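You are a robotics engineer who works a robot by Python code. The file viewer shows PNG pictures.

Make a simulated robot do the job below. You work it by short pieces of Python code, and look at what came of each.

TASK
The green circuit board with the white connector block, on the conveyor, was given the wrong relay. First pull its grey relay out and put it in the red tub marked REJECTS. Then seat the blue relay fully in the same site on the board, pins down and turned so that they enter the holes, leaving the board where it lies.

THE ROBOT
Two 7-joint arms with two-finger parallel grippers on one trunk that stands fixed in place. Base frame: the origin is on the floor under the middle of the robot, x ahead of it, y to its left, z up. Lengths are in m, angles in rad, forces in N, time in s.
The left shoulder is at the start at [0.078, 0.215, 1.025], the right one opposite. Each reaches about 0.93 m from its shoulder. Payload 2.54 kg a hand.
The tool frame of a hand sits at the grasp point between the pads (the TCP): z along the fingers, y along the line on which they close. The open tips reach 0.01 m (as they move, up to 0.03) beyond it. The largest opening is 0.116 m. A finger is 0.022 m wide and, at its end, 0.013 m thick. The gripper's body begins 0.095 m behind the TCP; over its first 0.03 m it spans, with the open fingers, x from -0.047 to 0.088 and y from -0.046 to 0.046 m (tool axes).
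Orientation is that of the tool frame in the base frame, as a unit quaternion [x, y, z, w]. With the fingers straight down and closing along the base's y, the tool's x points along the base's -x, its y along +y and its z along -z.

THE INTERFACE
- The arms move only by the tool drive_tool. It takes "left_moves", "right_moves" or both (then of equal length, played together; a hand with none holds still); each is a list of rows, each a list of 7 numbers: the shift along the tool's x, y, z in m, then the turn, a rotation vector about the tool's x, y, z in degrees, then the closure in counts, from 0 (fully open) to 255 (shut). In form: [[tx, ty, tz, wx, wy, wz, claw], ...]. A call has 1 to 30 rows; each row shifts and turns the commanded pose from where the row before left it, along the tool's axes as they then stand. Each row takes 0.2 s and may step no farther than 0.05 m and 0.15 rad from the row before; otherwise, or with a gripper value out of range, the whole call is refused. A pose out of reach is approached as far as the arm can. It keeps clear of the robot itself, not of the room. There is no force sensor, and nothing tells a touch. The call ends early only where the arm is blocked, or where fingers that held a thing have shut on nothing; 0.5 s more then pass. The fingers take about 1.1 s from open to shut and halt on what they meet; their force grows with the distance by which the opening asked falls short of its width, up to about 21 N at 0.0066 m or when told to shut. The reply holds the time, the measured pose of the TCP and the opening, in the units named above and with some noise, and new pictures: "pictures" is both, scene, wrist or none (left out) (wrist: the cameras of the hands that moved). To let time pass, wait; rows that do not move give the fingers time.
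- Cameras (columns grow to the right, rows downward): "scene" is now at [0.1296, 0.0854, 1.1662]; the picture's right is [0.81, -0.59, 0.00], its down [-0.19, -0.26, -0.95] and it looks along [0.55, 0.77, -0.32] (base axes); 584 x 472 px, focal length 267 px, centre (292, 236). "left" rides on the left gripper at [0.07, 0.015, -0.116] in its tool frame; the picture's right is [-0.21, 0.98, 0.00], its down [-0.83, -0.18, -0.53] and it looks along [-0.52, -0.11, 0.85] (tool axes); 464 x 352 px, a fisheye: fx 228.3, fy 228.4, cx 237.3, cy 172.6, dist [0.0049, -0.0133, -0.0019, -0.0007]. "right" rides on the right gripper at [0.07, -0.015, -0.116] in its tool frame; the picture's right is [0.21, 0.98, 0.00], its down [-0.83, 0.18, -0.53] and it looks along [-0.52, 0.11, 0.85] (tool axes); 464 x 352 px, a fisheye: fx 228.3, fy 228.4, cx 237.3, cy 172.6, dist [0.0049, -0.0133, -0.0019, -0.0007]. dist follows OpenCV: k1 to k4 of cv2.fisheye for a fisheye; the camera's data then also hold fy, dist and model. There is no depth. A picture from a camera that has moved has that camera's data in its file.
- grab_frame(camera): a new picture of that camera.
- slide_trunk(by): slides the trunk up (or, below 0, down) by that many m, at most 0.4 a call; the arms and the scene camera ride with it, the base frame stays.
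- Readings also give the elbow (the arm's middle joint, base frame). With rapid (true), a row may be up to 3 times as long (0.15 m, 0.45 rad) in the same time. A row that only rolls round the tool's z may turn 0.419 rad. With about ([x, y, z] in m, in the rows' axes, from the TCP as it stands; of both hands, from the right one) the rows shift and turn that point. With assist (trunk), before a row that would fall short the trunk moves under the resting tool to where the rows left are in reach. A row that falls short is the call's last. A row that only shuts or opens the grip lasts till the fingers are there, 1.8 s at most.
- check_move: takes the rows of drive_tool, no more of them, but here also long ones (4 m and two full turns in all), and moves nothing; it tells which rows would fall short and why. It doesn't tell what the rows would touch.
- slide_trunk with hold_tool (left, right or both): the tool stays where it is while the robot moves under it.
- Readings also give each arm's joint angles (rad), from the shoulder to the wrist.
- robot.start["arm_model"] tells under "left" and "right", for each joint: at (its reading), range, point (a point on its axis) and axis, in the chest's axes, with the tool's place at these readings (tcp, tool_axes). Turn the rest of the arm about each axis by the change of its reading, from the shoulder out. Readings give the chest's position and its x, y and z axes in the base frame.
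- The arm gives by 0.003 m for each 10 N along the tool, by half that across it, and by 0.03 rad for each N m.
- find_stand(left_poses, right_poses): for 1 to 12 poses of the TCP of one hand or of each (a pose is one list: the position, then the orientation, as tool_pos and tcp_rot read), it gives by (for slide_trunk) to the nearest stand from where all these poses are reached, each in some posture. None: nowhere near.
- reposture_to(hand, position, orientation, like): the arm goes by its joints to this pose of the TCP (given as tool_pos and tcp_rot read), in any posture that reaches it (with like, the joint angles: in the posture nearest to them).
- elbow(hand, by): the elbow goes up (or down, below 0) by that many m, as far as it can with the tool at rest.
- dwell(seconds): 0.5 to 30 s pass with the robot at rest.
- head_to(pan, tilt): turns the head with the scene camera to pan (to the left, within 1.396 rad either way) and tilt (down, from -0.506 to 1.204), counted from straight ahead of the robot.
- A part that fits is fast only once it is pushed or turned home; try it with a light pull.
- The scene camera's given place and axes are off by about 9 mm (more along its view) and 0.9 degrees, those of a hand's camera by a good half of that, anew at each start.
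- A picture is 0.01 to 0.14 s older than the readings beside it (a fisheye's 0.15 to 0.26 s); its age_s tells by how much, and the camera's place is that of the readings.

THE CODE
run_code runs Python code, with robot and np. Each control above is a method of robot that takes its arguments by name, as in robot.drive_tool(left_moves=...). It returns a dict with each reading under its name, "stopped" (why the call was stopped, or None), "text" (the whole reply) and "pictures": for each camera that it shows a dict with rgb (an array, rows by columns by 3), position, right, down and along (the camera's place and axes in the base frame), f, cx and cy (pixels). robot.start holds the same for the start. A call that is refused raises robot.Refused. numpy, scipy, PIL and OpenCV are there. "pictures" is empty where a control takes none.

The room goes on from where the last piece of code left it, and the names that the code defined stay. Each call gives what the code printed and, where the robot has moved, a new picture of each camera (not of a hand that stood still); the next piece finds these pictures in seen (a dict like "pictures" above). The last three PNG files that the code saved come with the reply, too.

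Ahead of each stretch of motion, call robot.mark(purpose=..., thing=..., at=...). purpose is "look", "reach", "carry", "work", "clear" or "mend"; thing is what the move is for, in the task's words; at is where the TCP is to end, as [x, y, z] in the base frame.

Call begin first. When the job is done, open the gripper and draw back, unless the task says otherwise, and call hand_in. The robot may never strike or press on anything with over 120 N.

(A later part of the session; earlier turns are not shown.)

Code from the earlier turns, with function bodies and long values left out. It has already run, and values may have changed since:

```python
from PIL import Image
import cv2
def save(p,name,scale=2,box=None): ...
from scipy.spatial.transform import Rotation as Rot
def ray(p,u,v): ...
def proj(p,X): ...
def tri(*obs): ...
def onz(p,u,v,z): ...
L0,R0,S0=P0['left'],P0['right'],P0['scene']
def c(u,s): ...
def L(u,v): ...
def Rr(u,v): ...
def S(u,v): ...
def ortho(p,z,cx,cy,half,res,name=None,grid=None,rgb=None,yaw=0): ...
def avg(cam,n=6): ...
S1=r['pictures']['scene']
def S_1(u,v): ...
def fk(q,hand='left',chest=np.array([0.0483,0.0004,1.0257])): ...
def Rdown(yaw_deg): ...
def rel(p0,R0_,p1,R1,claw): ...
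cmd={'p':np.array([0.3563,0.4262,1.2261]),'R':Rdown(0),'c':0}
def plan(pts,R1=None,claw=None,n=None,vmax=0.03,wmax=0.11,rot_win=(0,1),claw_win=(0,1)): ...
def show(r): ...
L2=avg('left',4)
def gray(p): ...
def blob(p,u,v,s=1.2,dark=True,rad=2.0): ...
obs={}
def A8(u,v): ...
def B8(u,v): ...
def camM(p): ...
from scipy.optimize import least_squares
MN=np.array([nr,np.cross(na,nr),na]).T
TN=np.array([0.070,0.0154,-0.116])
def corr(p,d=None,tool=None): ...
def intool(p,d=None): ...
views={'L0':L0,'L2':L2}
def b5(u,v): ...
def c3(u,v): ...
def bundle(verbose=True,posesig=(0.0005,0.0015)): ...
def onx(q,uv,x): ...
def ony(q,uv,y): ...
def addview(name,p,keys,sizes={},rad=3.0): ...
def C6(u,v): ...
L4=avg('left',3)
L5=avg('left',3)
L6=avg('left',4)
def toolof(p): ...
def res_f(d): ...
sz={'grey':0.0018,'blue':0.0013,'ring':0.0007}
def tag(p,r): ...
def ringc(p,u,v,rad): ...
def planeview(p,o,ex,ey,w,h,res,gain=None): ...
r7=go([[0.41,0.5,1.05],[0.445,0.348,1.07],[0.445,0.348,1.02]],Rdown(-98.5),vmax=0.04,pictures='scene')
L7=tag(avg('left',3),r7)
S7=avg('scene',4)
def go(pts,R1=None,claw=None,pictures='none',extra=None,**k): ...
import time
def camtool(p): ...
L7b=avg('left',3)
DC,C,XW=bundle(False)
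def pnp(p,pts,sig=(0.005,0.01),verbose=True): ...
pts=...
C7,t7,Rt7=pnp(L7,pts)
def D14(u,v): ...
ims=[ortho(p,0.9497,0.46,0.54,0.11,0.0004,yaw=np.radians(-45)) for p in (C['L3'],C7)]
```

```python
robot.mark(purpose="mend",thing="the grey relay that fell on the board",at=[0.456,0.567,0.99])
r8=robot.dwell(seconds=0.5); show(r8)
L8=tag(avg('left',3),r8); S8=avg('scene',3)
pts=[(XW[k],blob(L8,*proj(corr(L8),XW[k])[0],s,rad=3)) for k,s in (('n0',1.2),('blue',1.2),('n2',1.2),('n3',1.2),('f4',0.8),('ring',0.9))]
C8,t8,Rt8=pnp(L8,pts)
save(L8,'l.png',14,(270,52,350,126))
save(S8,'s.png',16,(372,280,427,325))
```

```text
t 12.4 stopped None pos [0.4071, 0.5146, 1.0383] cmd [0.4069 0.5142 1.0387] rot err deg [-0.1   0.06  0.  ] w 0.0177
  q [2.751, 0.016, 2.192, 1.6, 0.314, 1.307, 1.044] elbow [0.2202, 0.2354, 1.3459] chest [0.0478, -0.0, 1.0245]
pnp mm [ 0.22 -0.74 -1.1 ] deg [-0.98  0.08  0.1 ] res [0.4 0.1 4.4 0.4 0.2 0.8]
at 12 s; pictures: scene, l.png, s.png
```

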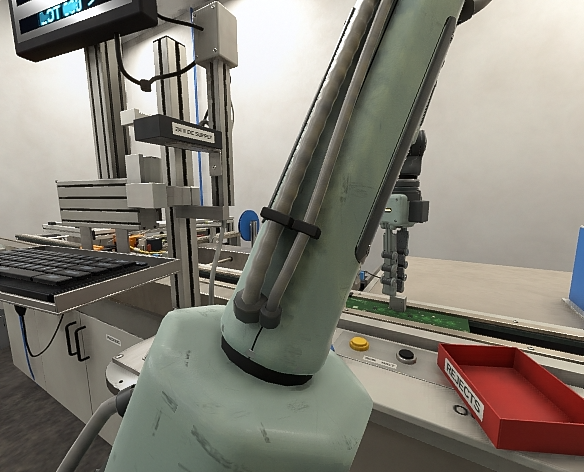

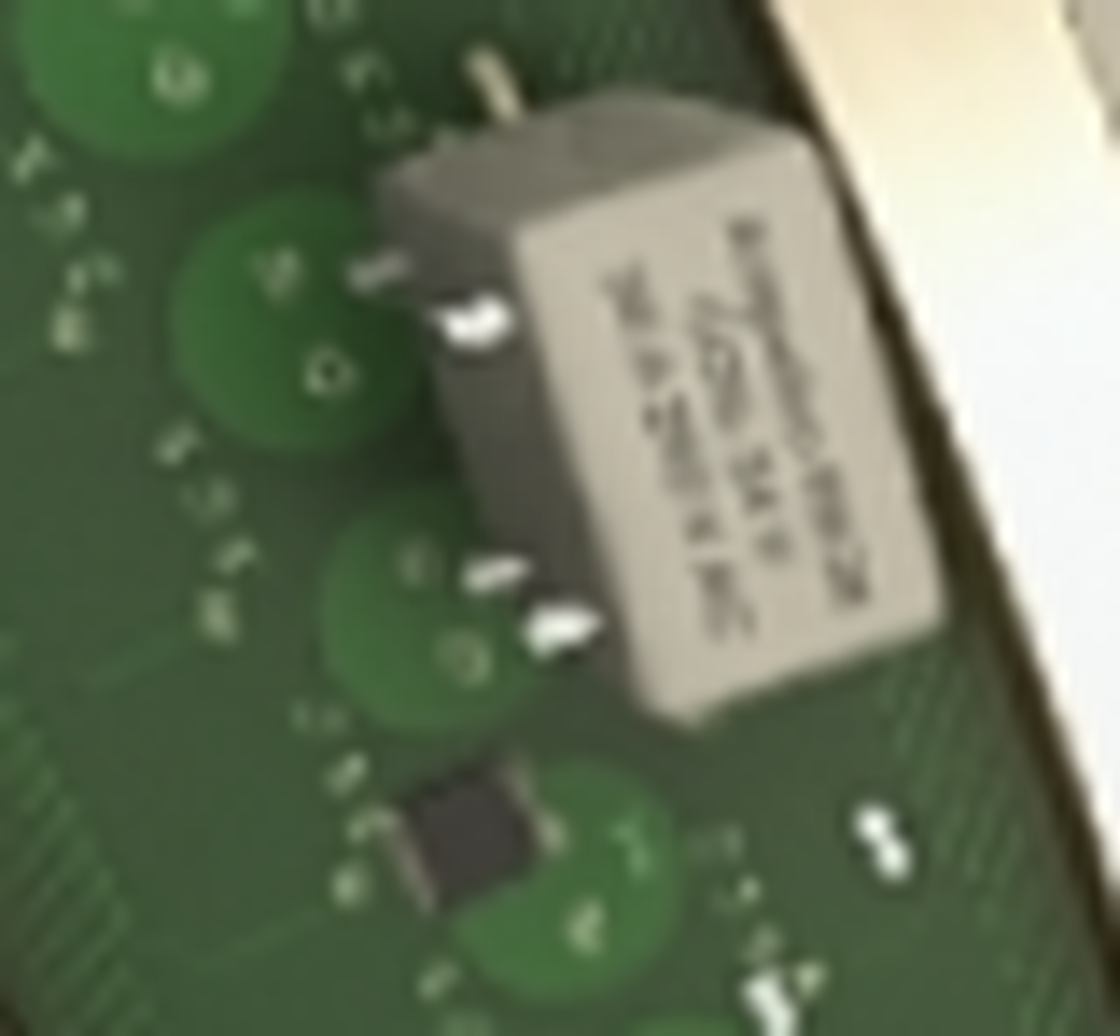

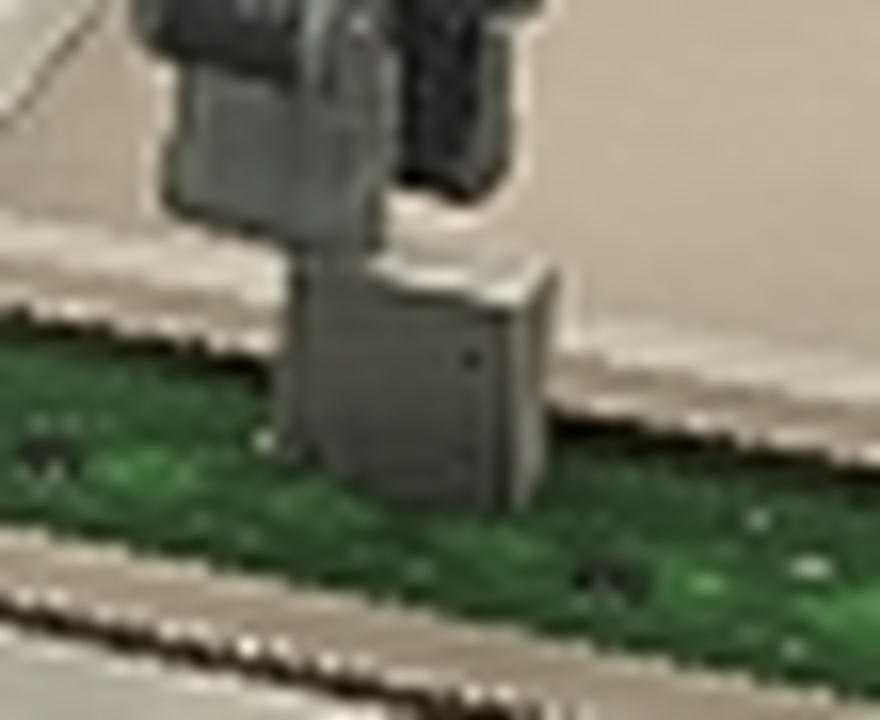

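```python
pts=[(XW[k],blob(L8,*proj(C8,XW[k])[0],s,rad=3)) for k,s in (('n0',1.2),('blue',1.2),('n3',1.2),('f4',0.8))]
C8,t8,Rt8=pnp(L8,pts,sig=(0.001,0.002))
print('ring',onz(C8,*blob(L8,*proj(C8,XW['ring'])[0],0.9,rad=3),XW['ring'][2])-XW['ring'])
def D14(u,v): return (270+c(u,14),52+c(v,14))
top=np.array([onz(C8,*D14(*uv),0.9803) for uv in ((515,230),(808,130),(948,620),(655,730))]); print(top.round(4),top.mean(0),np.linalg.norm(top-np.roll(top,1,0),axis=1), np.degrees(np.arctan2(*(top[3]+top[2]-top[0]-top[1])[[1,0]])))
print('bottom',[onz(C8,*D14(*uv),0.9500).round(4) for uv in ((375,175),(625,88))])
s14=lambda u,v:(305+c(u,14),270+c(v,14))
yel=tri((C['L0'],*c3(801,163)),(C7,*c3(437,387)))[0]; print('yellow',yel)
blk=onz(C['L0'],*c3(727,271),yel[2]); 
sp=[(XW['grey'],s14(462,322)),(XW['n1'],s14(285,492)),(XW['n2'],s14(408,520)),(XW['n0'],s14(333,592)),(XW['n3'],s14(588,552)),(XW['nb1'],s14(48,438)),(yel,(358.5,341)),(XW['tubB'],(458+c(815,14),315+c(460,14)))]
def scam(p,e):
    q=dict(p); M=Rot.from_rotvec(e[3:]).as_matrix()@camM(p); q['position']=p['position']+e[:3]; q['right'],q['down'],q['along']=M.T; return q
X=np.array([a for a,b in sp]);U=np.array([b for a,b in sp])
s=least_squares(lambda e:np.r_[((proj(scam(S1,e),X)-U)/0.4).ravel(),e[:3]/0.007,e[3:]/0.012],np.zeros(6),x_scale=0.001); ES=s.x
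print(ES.round(4),(proj(scam(S1,ES),X)-U).round(1))
CS8=scam(S8,ES)
im=cv2.resize(np.asarray(S8['rgb'])[240:320,365:435].astype(np.uint8),None,fx=12,fy=12,interpolation=cv2.INTER_CUBIC)
for z,col in ((0.018,(255,0,0)),(0.026,(0,255,255))):
    for ys in (-1,1):
        P=[t8+Rt8@np.array([x,ys*y,z]) for x,y in ((-0.011,0.009),(0.011,0.009),(0.011,0.021),(-0.011,0.021))]
        uv=(proj(CS8,P)-[365,240]+0.5)*12; cv2.polylines(im,[uv.astype(np.int32)],True,col,1)
Image.fromarray(im).save('s.png')
```

```text
pnp mm [ 0.4  -2.82 -0.64] deg [-0.05  0.    0.11] res [0.6 0.8 0.5 0.5]
ring [ 0.00090775 -0.00038471  0.        ]
[[0.4463 0.5756 0.9803]
 [0.4605 0.5871 0.9803]
 [0.4794 0.5634 0.9803]
 [0.4644 0.551  0.9803]] [0.46263308 0.56925684 0.9803    ] [0.03055235 0.01828932 0.0303281  0.01944891] -52.667208025503044
bottom [array([0.446 , 0.5753, 0.95  ]), array([0.4598, 0.5865, 0.95  ])]
yellow [0.3204 0.4872 0.9447]
[-0.0031  0.0082  0.0034  0.007  -0.0083 -0.0073] [[ 0.4  0.5]
 [ 0.5 -0.1]
 [ 0.2  0.6]
 [-0.3 -1. ]
 [ 0.2 -0.2]
 [-0.4 -0.2]
 [-0.4  0.7]
 [-0.1 -0.2]]
at 12 s; pictures: s.png
```

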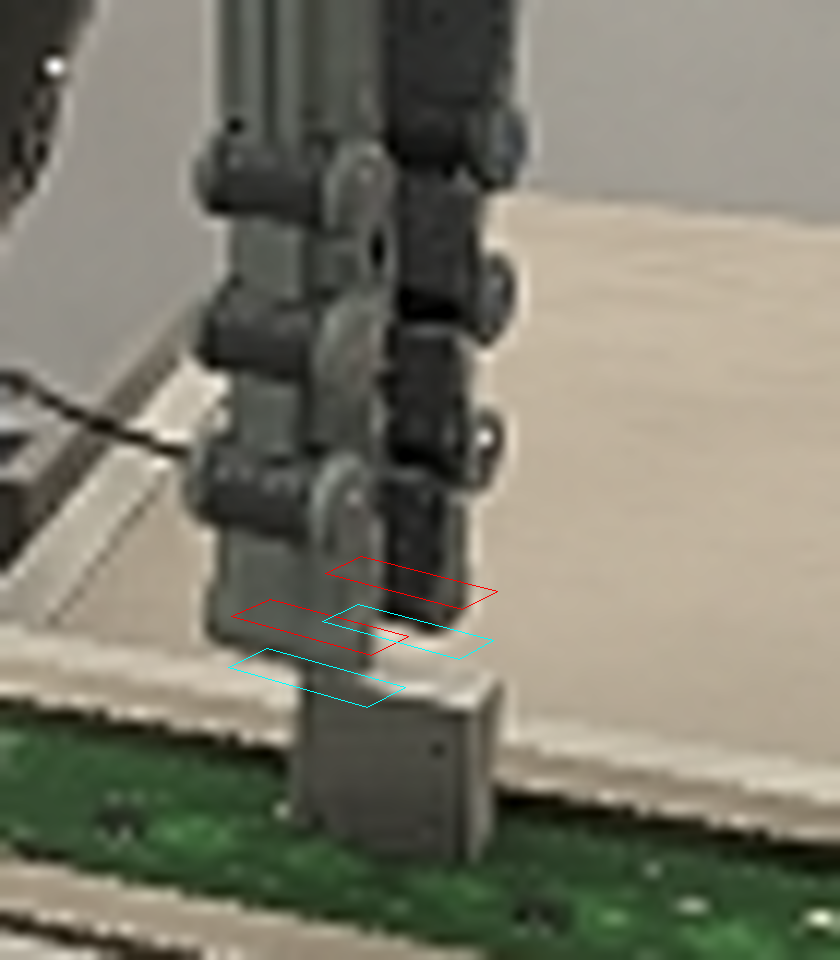

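```python
robot.mark(purpose="mend",thing="pick the fallen grey relay up again",at=[0.4626,0.5705,0.986])
tgt=np.array([0.4626,0.5705,1.013])
rows,new=plan([[0.455,0.563,1.045],tgt],Rdown(-142.7),135,wmax=0.13)
print(len(rows),robot.check_move(left_moves=rows+[[0,0,0.028,0,0,0,135]])['text'])
r9=go([[0.455,0.563,1.045],tgt],Rdown(-142.7),135,wmax=0.13)
L9=tag(avg('left',3),r9)
save(L9,'l.png',6,(140,70,330,230))
```

```text
17 every row is in reach
t 16.3 stopped None pos [0.4626, 0.569, 1.013] cmd [0.4626 0.5705 1.013 ] rot err deg [ 0.    0.   -0.21] w 0.0537
  q [2.581, 0.185, 2.217, 1.326, 0.347, 1.339, -0.33] elbow [0.2667, 0.2953, 1.3077] chest [0.0477, -0.0, 1.0243]
at 16 s; pictures: scene, left, l.png
```

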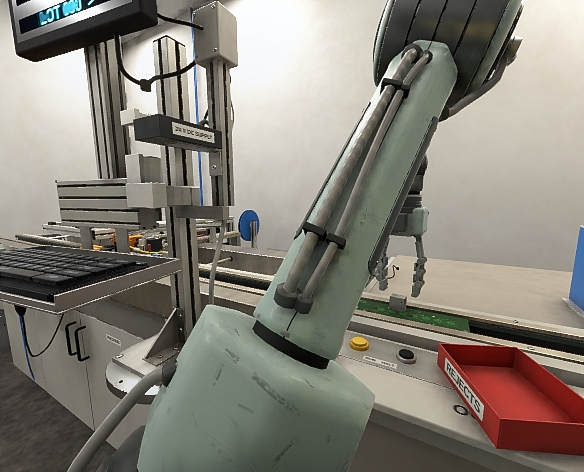

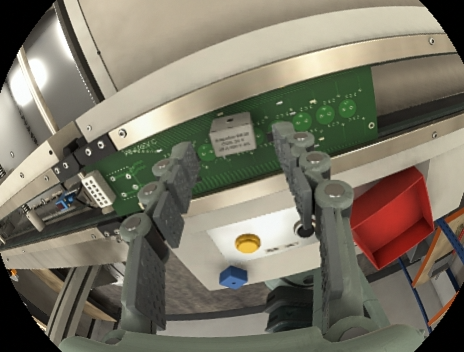

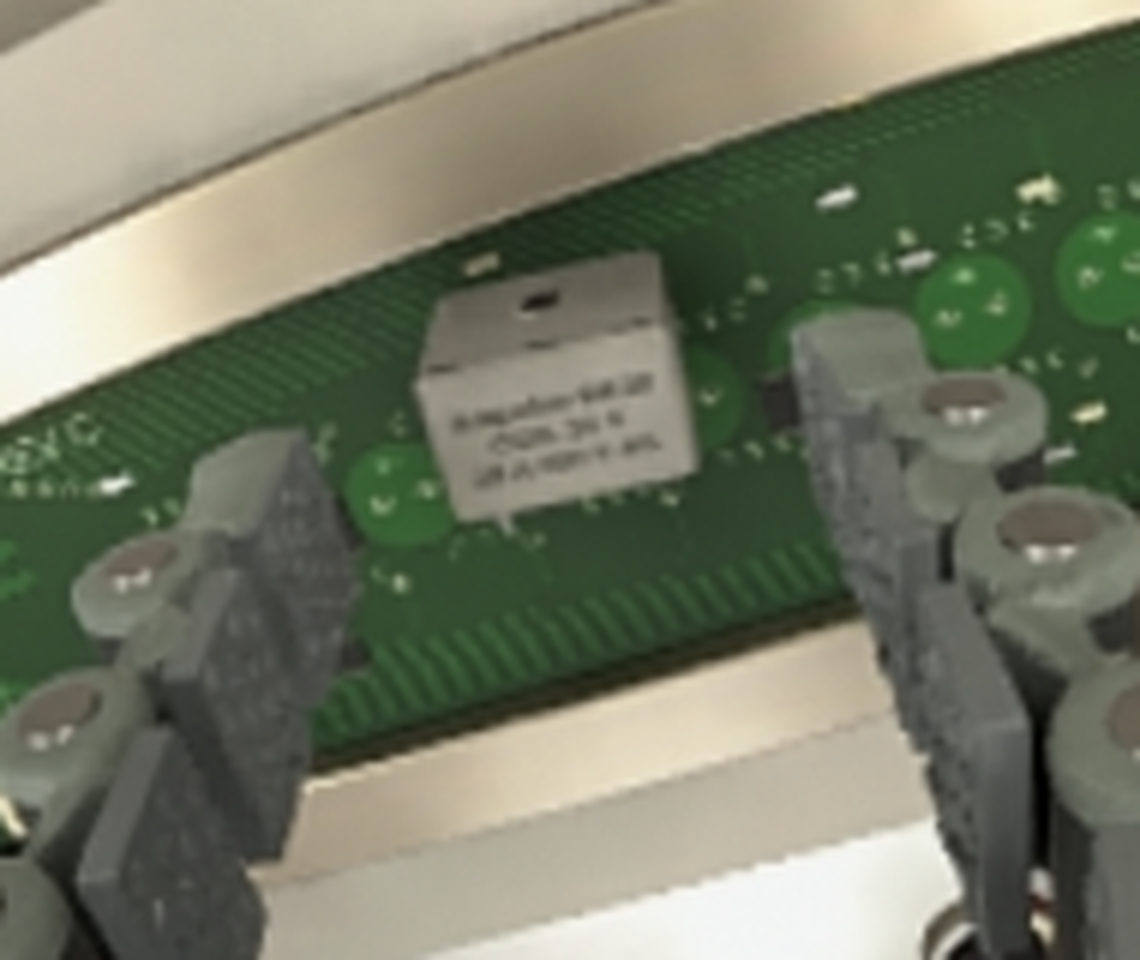

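```python
for k,s_ in (('n0',1.2),('blue',1.2),('n3',1.2),('f4',0.8)): obs[k]['L8']=blob(L8,*proj(C8,XW[k])[0],s_,rad=3)
views['L8']=L8
addview('L9',L9,['blue','f1','f2','f3','f4'],sz,rad=4)
DC,C,XW=bundle(posesig=(0.0008,0.0015))
top=np.array([onz(C['L9'],*C6(*uv),XW['qr'][2]+0.0305) for uv in ((416,380),(672,322),(699,470),(459,523))]); print(top.round(4),top.mean(0),np.linalg.norm(top-np.roll(top,1,0),axis=1))
def tool_from_cam(q):
    M=np.array([q['right'],q['down'],q['along']]).T; Rt=M@MN.T@Rot.from_rotvec(DC[3:]).as_matrix().T
    return q['position']-Rt@(TN+DC[:3]),Rt
t9,Rt9=tool_from_cam(C['L9']); print(t9,((top-t9)@Rt9*1000).round(1),((top.mean(0)-t9)@Rt9*1000).round(1))
```

```text
blue [234.5 284.9] [233.2 282.9]
f1 [ 89.4 153.4] [ 87.4 151.9]
f2 [102.2 146.4] [ 99.9 144.7]
f3 [123.3 135.1] [120.7 133.8]
f4 [430.7  45.2] [432.3  41.6]
mount [-0.0037  0.0003 -0.    ] [-0.21 -0.75  0.04] rms 0.22506076633496913
[[-0.3  0.3 -0.2 -0.3  1.  -0.2]
 [-0.1 -0.  -0.   0.1 -0.8  0.4]
 [ 0.1 -0.2  0.5  0.6 -0.8 -0.9]
 [ 0.6  0.4  0.1 -1.1  1.2  0.7]
 [ 0.6 -0.1 -0.5 -0.1 -0.1 -0.4]
 [-1.5  1.5  0.   0.8 -0.   0. ]
 [ 0.4 -0.9  0.  -0.3 -0.7  0.8]
 [-0.1 -0.9  0.  -0.1  1.1  0.2]]
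grey [0.3604 0.6482 0.972 ]
blue [0.252  0.4751 0.9609]
n1 [0.3171 0.6183 0.9611]
n0 [0.3126 0.5937 0.9582]
nb1 [0.2873 0.6481 0.9611]
nb2 [0.2737 0.6618 0.9611]
f1 [0.3893 0.6906 0.9613]
f2 [0.4028 0.677  0.9613]
fb1 [0.3599 0.7205 0.9612]
fb2 [0.3463 0.7341 0.9612]
nw [0.2616 0.6457 0.9563]
qr [0.3825 0.6076 0.9517]
cream [0.3525 0.6176 0.9598]
bc [0.3077 0.6488 0.9531]
ring [0.392  0.5869 0.9522]
g1 [0.3385 0.6476 0.9703]
g3 [0.3811 0.6475 0.9707]
g4 [0.3596 0.6257 0.9705]
creamc [0.362  0.6149 0.961 ]
n2 [0.3304 0.6041 0.9589]
n3 [0.3503 0.5853 0.9618]
f3 [0.4222 0.6576 0.9619]
f4 [0.6299 0.4456 0.9583]
tubB [0.513  0.3714 0.974 ]
[[0.4611 0.5874 0.9822]
 [0.4798 0.5635 0.9822]
 [0.4642 0.5522 0.9822]
 [0.4456 0.5757 0.9822]] [0.46266073 0.56970449 0.98224223] [0.01949588 0.03028025 0.01926544 0.02993228]
[0.46309015 0.56870798 1.01251255] [[  9.7 -16.1  30.3]
 [ 10.2  14.2  30.3]
 [ -9.1  13.8  30.3]
 [ -9.8 -16.1  30.3]] [ 0.2 -1.1 30.3]
at 16 s; pictures: none, as the robot has not moved
```

```python
p=cmd['p']+cmd['R'].apply([0.0002,-0.0011,0.026])
robot.mark(purpose="mend",thing="pick the fallen grey relay up again",at=list(map(float,p)))
r10=go([p],n=4,claw=150,extra=[255])
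L10=tag(avg('left',2),r10)
if not r10['stopped'] and 0.025<r10['left_grip_width']<0.034:
    robot.mark(purpose="carry",thing="the grey relay to the red tub marked REJECTS",at=[0.445,0.35,0.98])
    r11=go([p+[0,0,0.03],p+[-0.002,-0.03,0.04]],n=5)
    L11=tag(avg('left',2),r11); save(L11,'l2.png',5,(140,70,330,230))
save(L10,'l.png',5,(140,70,330,230))
```

```text
t 17.9 stopped None pos [0.4615, 0.5725, 0.9873] cmd [0.4621 0.5715 0.987 ] rot err deg [-0.11 -0.04 -0.21] w 0.0309
  q [2.56, 0.195, 2.222, 1.368, 0.361, 1.278, -0.347] elbow [0.2728, 0.3008, 1.303] chest [0.0478, -0.0, 1.0243]
t 19.4 stopped None pos [0.459, 0.5422, 1.029] cmd [0.4601 0.5415 1.027 ] rot err deg [-0.11 -0.04 -0.21] w 0.0309
  q [2.576, 0.084, 2.157, 1.391, 0.431, 1.372, -0.367] elbow [0.2746, 0.2605, 1.3104] chest [0.049, 0.0003, 1.0263]
at 19 s; pictures: scene, left, l2.png, l.png
```

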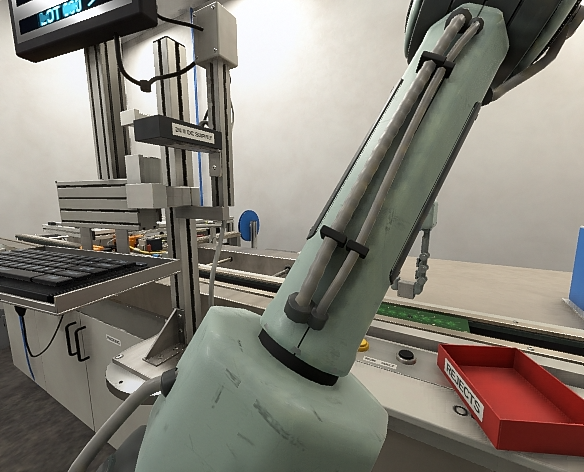

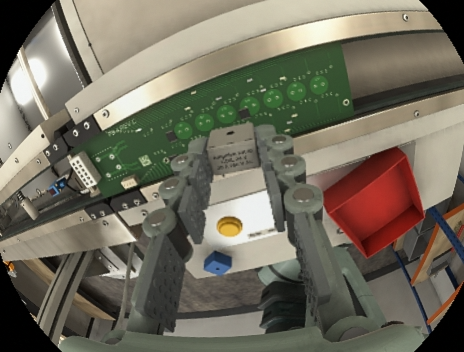

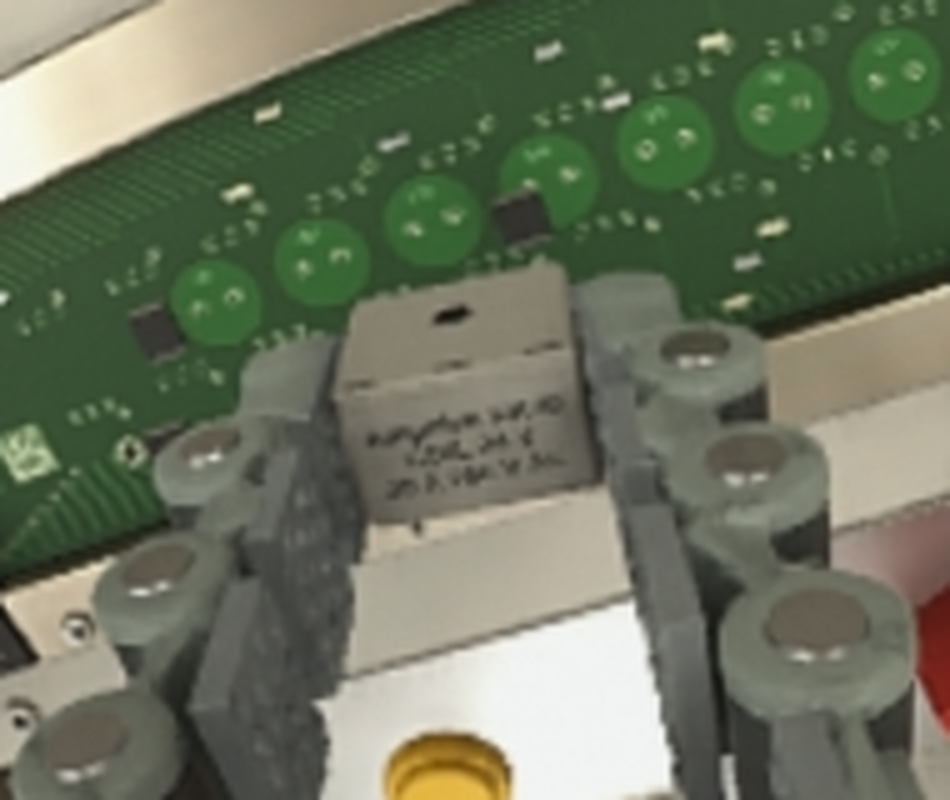

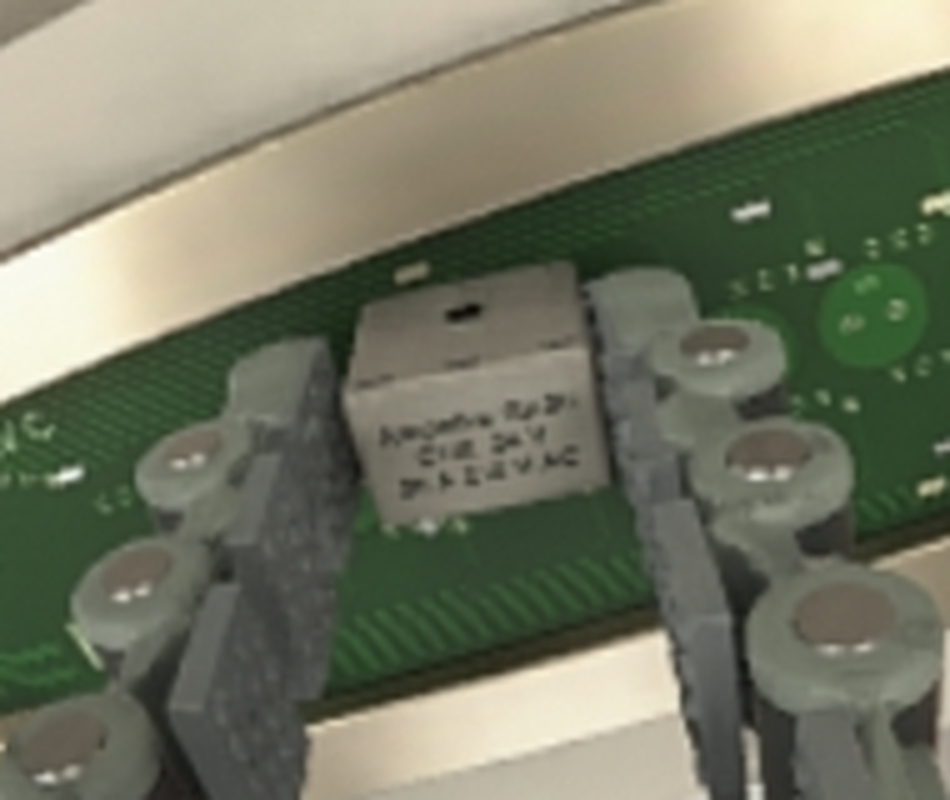

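```python
rows,new=plan([[0.452,0.42,1.04],[0.445,0.35,1.045],[0.445,0.35,1.005]],Rdown(-110),vmax=0.025)
t=robot.check_move(left_moves=rows+[[0,0,0.03,0,0,0,255]])['text']; print(len(rows),t)
if 'every row' in t:
    r12=go([[0.452,0.42,1.04],[0.445,0.35,1.045],[0.445,0.35,1.005]],Rdown(-110),vmax=0.025)
    L12=tag(avg('left',3),r12); S12=avg('scene',3); R12=avg('right',2)
    save(L12,'l.png',3)
    save(S12,'s.png',6,(420,270,584,450))
```

```text
13 every row is in reach
t 22.9 stopped None pos [0.4445, 0.3488, 1.0072] cmd [0.445 0.35  1.005] rot err deg [ 0.07 -0.09 -0.11] w 0.0309
  q [2.838, -0.244, 2.517, 1.855, 0.4, 1.199, 0.501] elbow [0.1971, 0.1415, 1.3476] chest [0.0491, 0.0003, 1.0261]
at 23 s; pictures: scene, left, l.png, s.png
```

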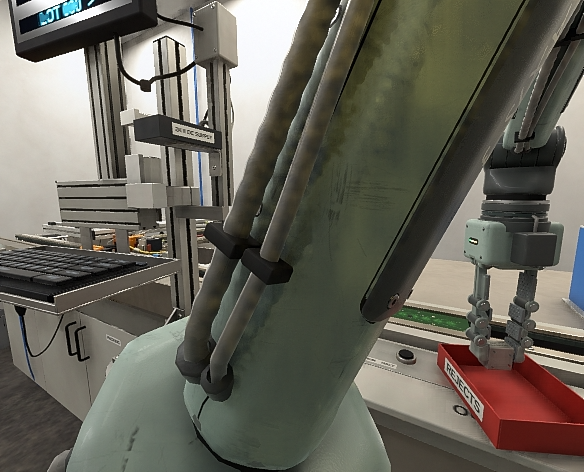

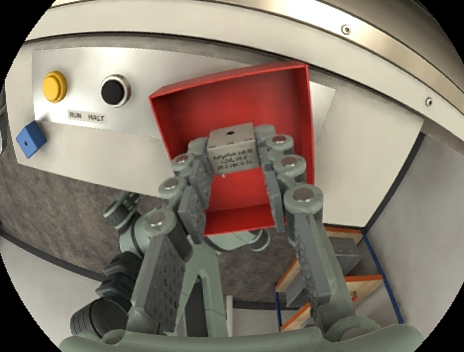

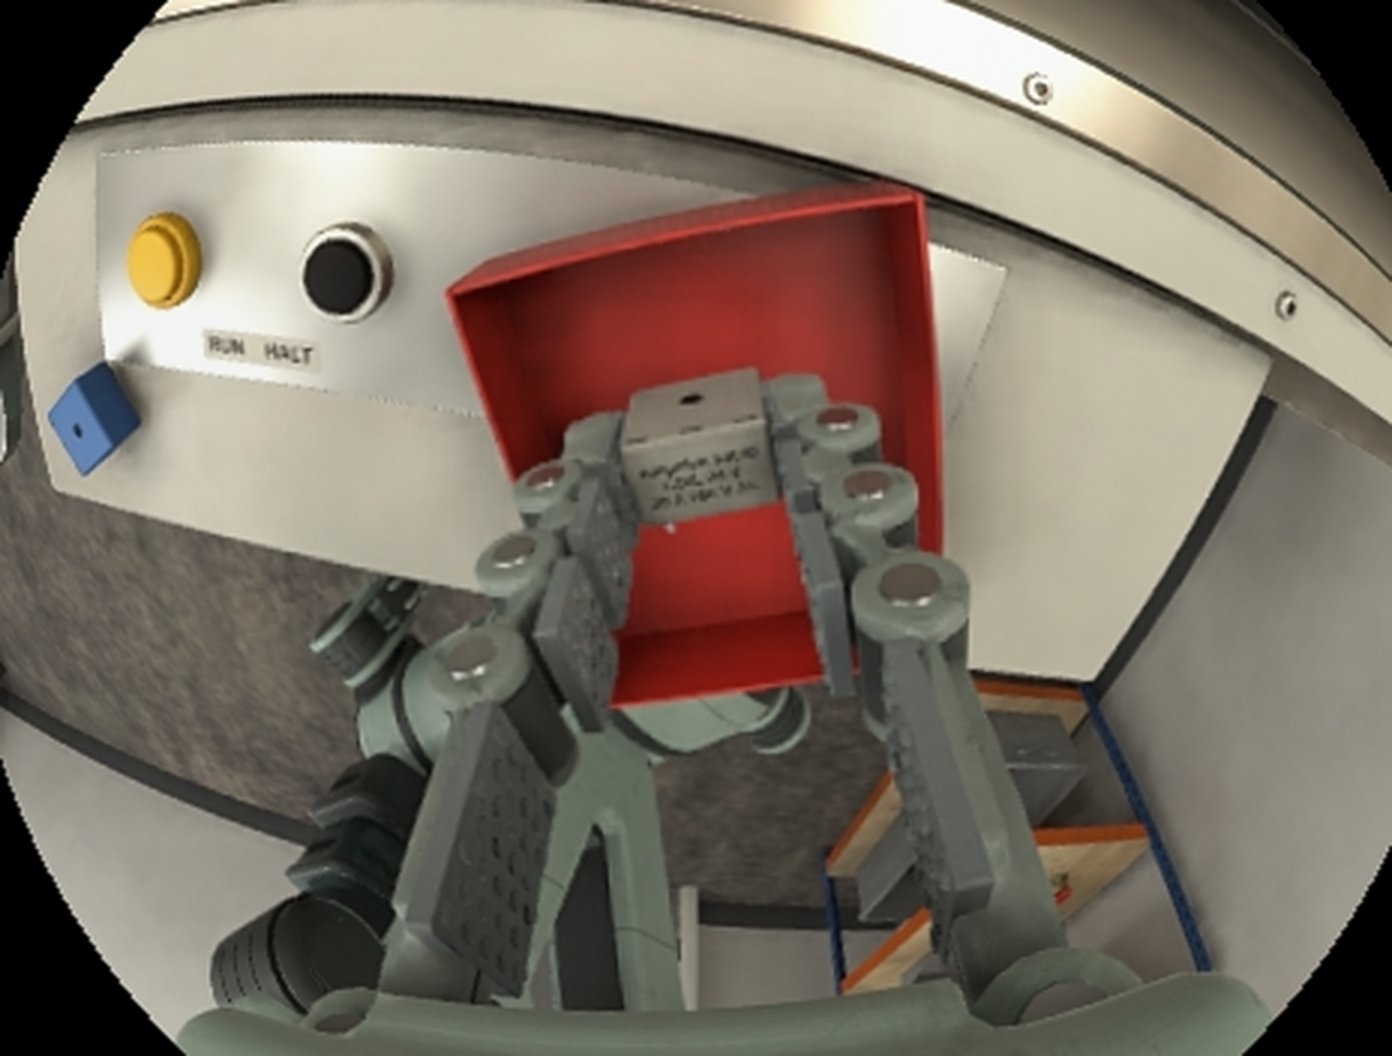

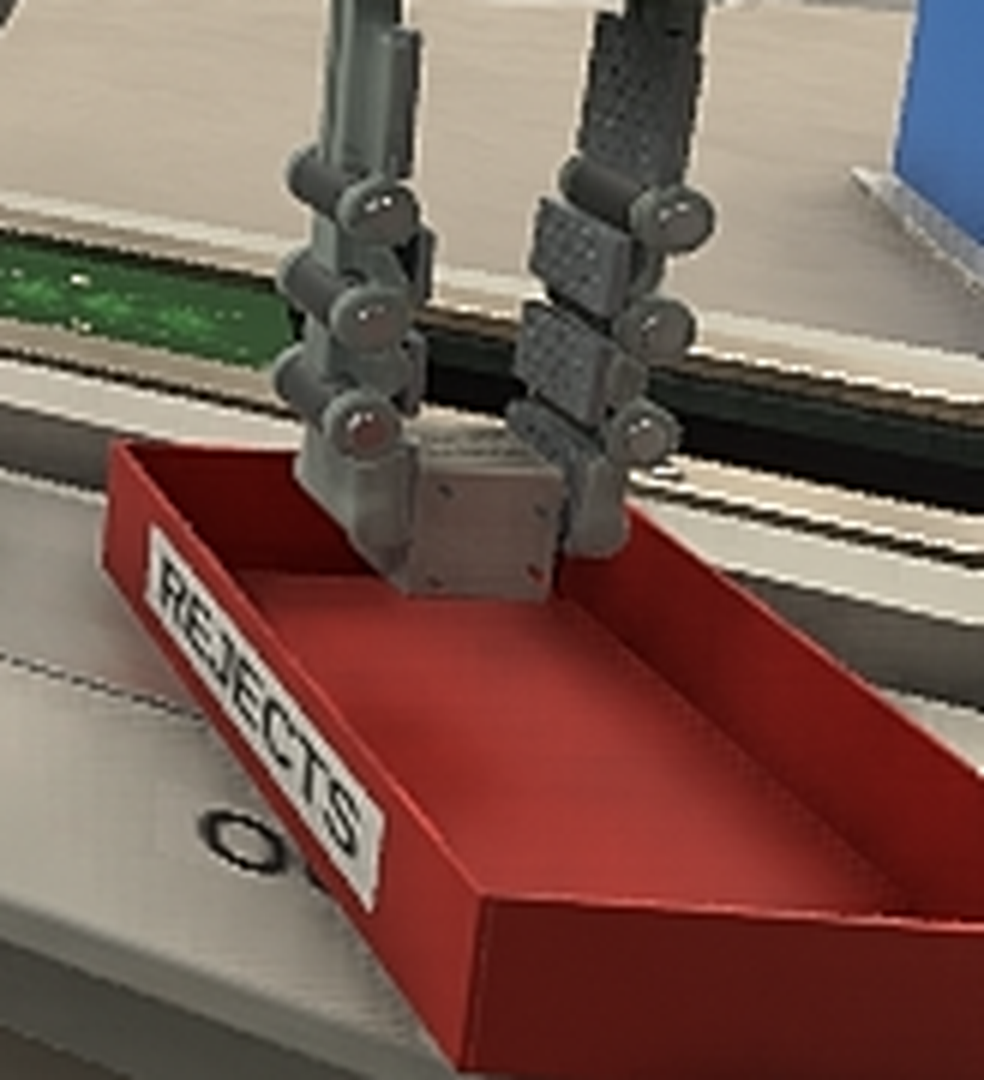

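```python
C12=corr(L12); print(L12['tcp'])
for a,b,bt in (((699,335),(448,290),(484,262)),((676,511),(923,195),(890,180))):
    X,e=tri((C['L0'],*c3(*a)),(C12,*c3(*b))); o,d=ray(C12,*c3(*bt)); s_=((X-o)[:2]@d[:2])/(d[:2]@d[:2]); print(X,e,(o+s_*d).round(4))
print('sticker',tri((C['L0'],*c3(720,193)),(C12,*c3(262,351)),(C7,*c3(453,500))))
print('shelf corner',tri((C['L0'],*c3(567,630)),(C12,*c3(1273,357))))
```

```text
[0.44530875 0.34929443 1.00647136]
[0.4075 0.4102 0.9593] [0.0002, 0.0002] [0.4075 0.4106 0.9273]
[0.5155 0.3698 0.9698] [0.0008, 0.0008] [0.5157 0.37   0.9414]
sticker (array([0.3305, 0.439 , 0.938 ]), [0.0011, 0.0009, 0.0014])
shelf corner (array([0.6346, 0.2454, 0.9274]), [0.0007, 0.0007])
at 23 s; pictures: none, as the robot has not moved
```

```python
CS12=scam(S12,ES); s6=lambda u,v:(420+c(u,6),270+c(v,6))
print('rim',tri((C12,*c3(448,290)),(CS12,*s6(112,439))),'foot',tri((C12,*c3(484,262)),(CS12,*s6(101,563))))
print('sticker',tri((C12,*c3(262,351)),(CS8,380.5,362)))
t12,Rt12=toolof(L12)
print('relay bottom pred',(proj(CS12,[t12+Rt12@np.array([-0.0095,y,0.0348]) for y in (-0.015,0.015)])-[420,270]+.5)*6)
```

```text
rim (array([0.4123, 0.4105, 0.9711]), [0.0009, 0.0009]) foot (array([0.4114, 0.4105, 0.9377]), [0.0002, 0.0002])
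sticker (array([0.3309, 0.438 , 0.9368]), [0.0005, 0.0005])
relay bottom pred [[414.62698177 584.85401569]
 [560.79284444 591.93844649]]
at 23 s; pictures: none, as the robot has not moved
```

```python
r13=go([cmd['p']+[0,0,-0.029]],n=5,extra=[150])
S13=avg('scene',1); save(S13,'s.png',5,(420,270,584,450))
for yaw in (-98.5,):
    save_cmd=dict(cmd)
    rows,new=plan([[0.445,0.35,1.07],[0.40,0.39,1.06],[0.252,0.475,1.05],[0.252,0.475,1.0]],Rdown(yaw),140,vmax=0.035)
    print(len(rows),robot.check_move(left_moves=rows+[[0,0,0.03,0,0,0,140]])['text'])
    p=cmd['p'].copy();R=cmd['R']
    for w in rows:
        p=p+R.apply(w[:3]);R=R*Rot.from_rotvec(np.radians(w[3:6])); print(p.round(3))
```

```text
t 24.6 stopped None pos [0.4463, 0.3499, 0.975] cmd [0.445 0.35  0.976] rot err deg [-0.   -0.   -0.11] w 0.0482
  q [2.791, -0.25, 2.512, 1.904, 0.447, 1.126, 0.461] elbow [0.2117, 0.1414, 1.3428] chest [0.049, 0.0003, 1.0259]
13 every row is in reach
[0.445 0.35  0.981]
[0.444 0.351 0.995]
[0.44  0.354 1.015]
[0.427 0.364 1.036]
[0.404 0.38  1.048]
[0.377 0.398 1.051]
[0.348 0.417 1.05 ]
[0.321 0.434 1.045]
[0.295 0.449 1.038]
[0.274 0.462 1.028]
[0.259 0.471 1.016]
[0.253 0.475 1.005]
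[0.252 0.475 1.   ]
at 25 s; pictures: scene, left, s.png
```

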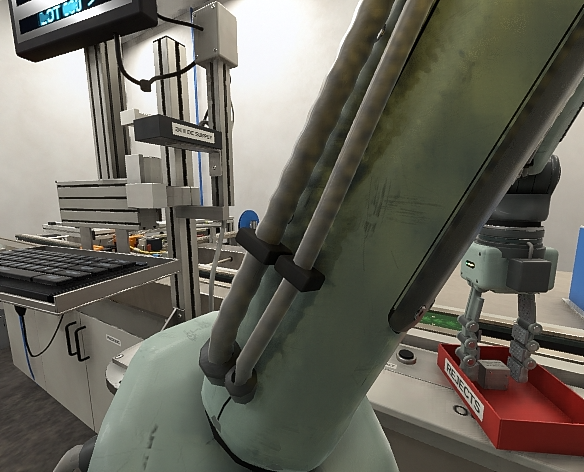

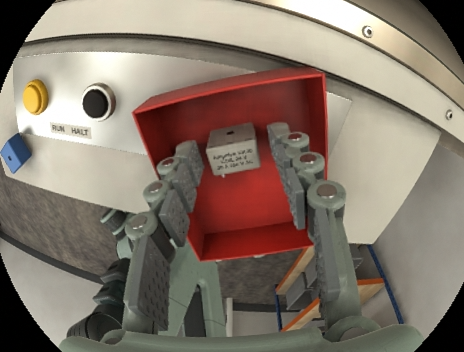

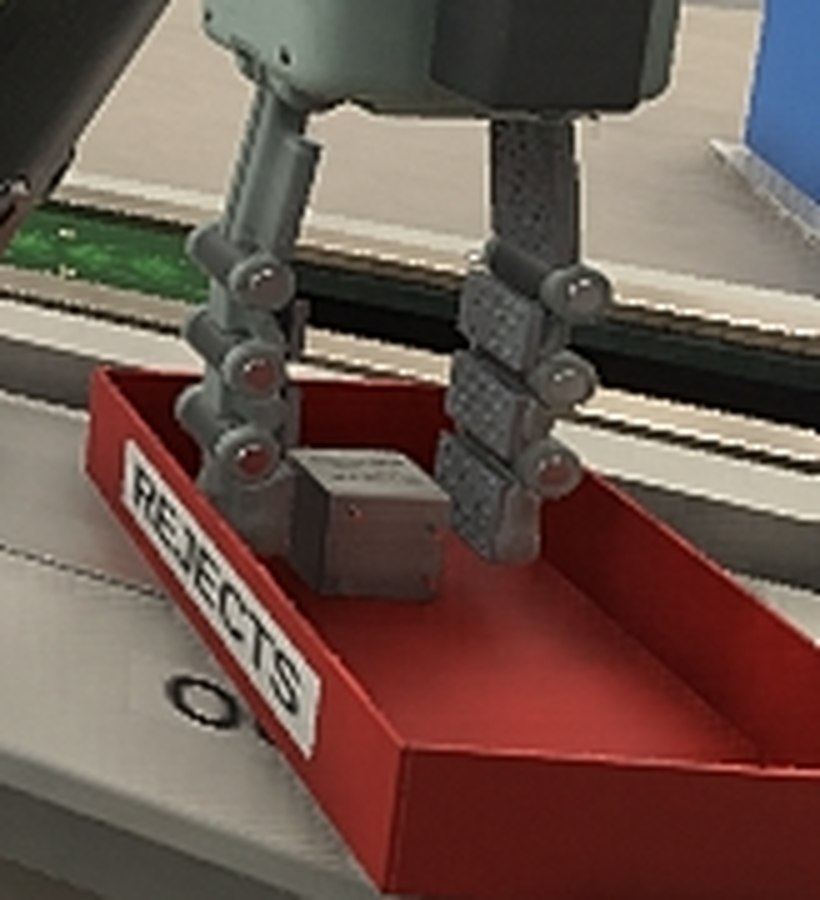

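```python
robot.mark(purpose="reach",thing="the blue relay",at=[0.252,0.475,0.974])
r14=go([[0.445,0.35,1.07],[0.43,0.36,1.06],[0.252,0.475,1.05],[0.252,0.475,1.0]],Rdown(-98.5),145,vmax=0.03,rot_win=(0.15,0.9),extra=[145])
L14=tag(avg('left',3),r14); S14=avg('scene',2); R14=avg('right',2)
save(L14,'l.png',6,(140,70,330,230))
```

```text
t 26.4 stopped None pos [0.385, 0.3867, 1.0527] cmd [0.252 0.475 1.   ] rot err deg [-0.31  0.19 -7.76] w 0.0482
  q [2.962, -0.229, 2.389, 1.881, 0.304, 1.299, 0.468] elbow [0.1526, 0.1478, 1.3567] chest [0.0492, 0.0001, 1.0258]
at 26 s; pictures: scene, left, l.png
```

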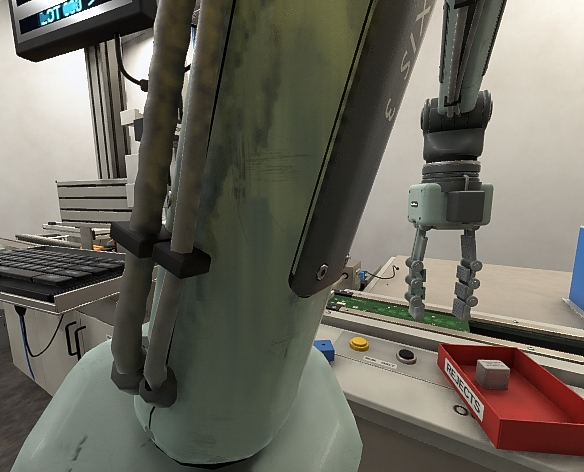

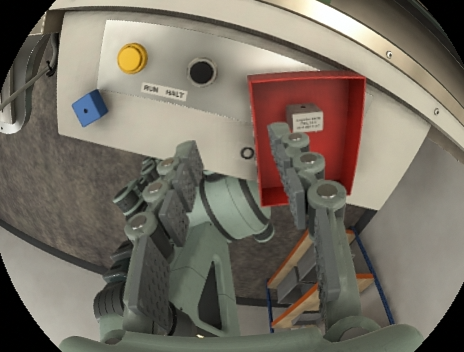

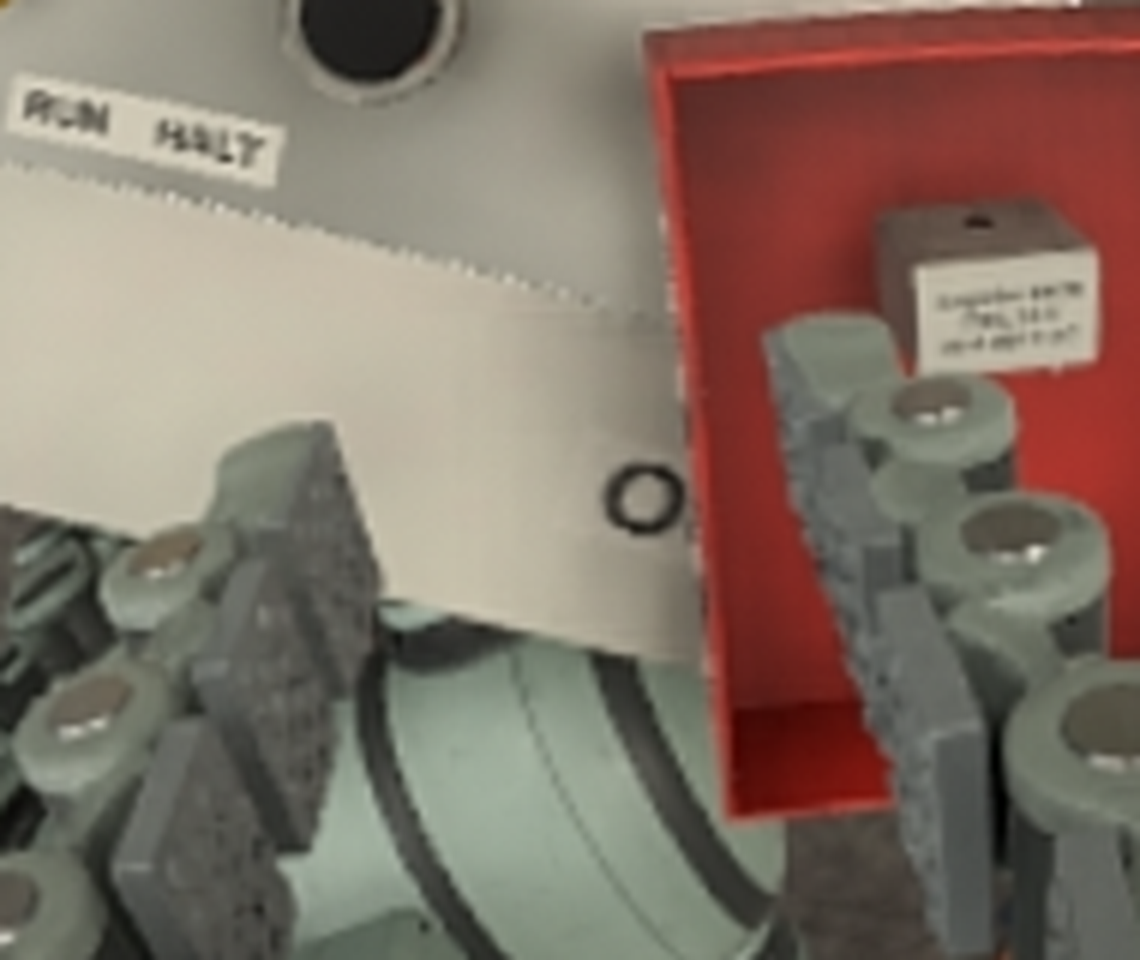

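```python
print(r14['text'])
cmd.update(p=np.array(r14['left_tool_pos']),R=Rot.from_quat(r14['left_tcp_rot']),c=148)
for ctrl in ([[0.252,0.475,1.05],[0.252,0.475,1.0]],[[0.33,0.47,1.04],[0.252,0.475,1.04],[0.252,0.475,1.0]]):
    rows,new=plan(ctrl,Rdown(-98.5),145,vmax=0.03)
    print(len(rows),robot.check_move(left_moves=rows+[[0,0,0.03,0,0,0,140]])['text'])
save(S14,'s.png',16,(300,325,350,372))
```

```text
time: 26.4
left_tool_pos: [0.385, 0.3867, 1.0527]
left_tcp_rot: [0.8, 0.6, -0.003, 0.001]
left_grip_width: 0.0482
left_joint angles: [2.962, -0.229, 2.389, 1.881, 0.304, 1.299, 0.468]
left_elbow: [0.1526, 0.1478, 1.3567]
left hand out of reach, approached as far as the arm can: row 7 (row 7: the arm would meet the robot's body; short by 0.013 m and 0.017 rad)
right_tool_pos: [0.4078, 0.0174, 1.1567]
right_tcp_rot: [0.0, 1.0, 0.001, 0.001]
right_grip_width: 0.1162
right_joint angles: [2.274, 0.255, -1.379, 1.44, -0.89, 1.963, -1.747]
right_elbow: [0.3392, -0.2861, 1.2497]
left joints allow a turn about the tool's z of: [3.491, 0.0]
trunk travel left (down, up): [-0.262, 0.027]
chest position: [0.0492, 0.0001, 1.0258]
chest axes: [[1.0, 0.0, -0.0003], [0.0, 1.0, 0.0003], [0.0003, -0.0003, 1.0]]
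head pan, tilt: [1.299, 0.152]
10 left hand would fall short: row 2, 3, 4, 5, 6 (row 2: the arm would meet the robot's body; short by 0.013 m and 0.017 rad; another posture of the arm reaches the last pose; with assist the robot looks for a place from which the rows are in reach)
10 every row is in reach
at 26 s; pictures: scene, s.png
```

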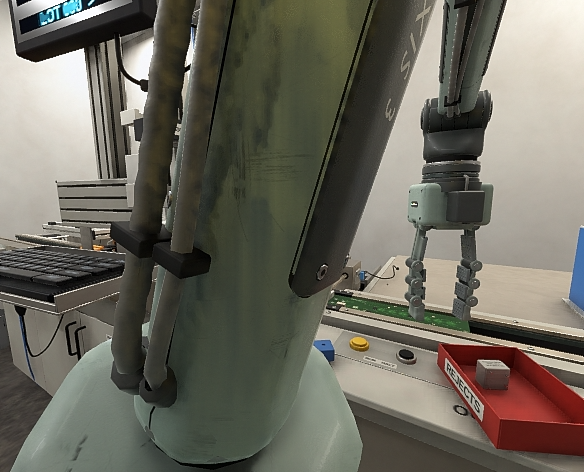

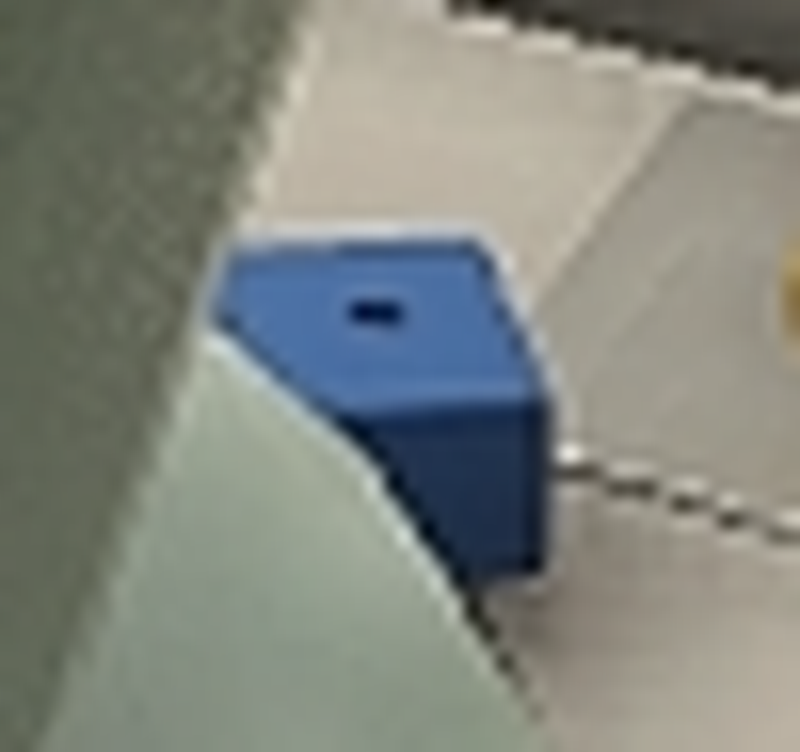

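```python
def go(pts,R1=None,claw=None,pictures='none',extra=None,**k):
    rows,new=plan(pts,R1,claw,**k)
    if extra is not None: rows=rows+[[0,0,0,0,0,0,e] for e in extra]; new['c']=extra[-1]
    t=robot.check_move(left_moves=rows)['text']
    if 'every row' not in t: raise RuntimeError(t)
    r=robot.drive_tool(left_moves=rows,pictures=pictures)
    cmd.update(new)
    if r['stopped'] or 'out of reach' in r['text']:
        print(r['text']); cmd.update(p=np.array(r['left_tool_pos']),R=Rot.from_quat(r['left_tcp_rot']))
    show(r); return r
r15=go([[0.33,0.47,1.04],[0.252,0.475,1.04],[0.252,0.475,1.003]],Rdown(-98.5),145,vmax=0.03,extra=[145])
L15=tag(avg('left',3),r15); S15=avg('scene',2); R15=avg('right',2)
save(L15,'l.png',6,(140,70,330,230))
```

```text
t 28.7 stopped None pos [0.2527, 0.4757, 0.9999] cmd [0.252 0.475 1.003] rot err deg [ 0.39 -0.27  0.15] w 0.0482
  q [2.74, -0.236, 1.815, 2.107, 0.483, 1.197, -0.07] elbow [0.2184, 0.1502, 1.3425] chest [0.0483, 0.0001, 1.0246]
at 29 s; pictures: scene, left, l.png
```

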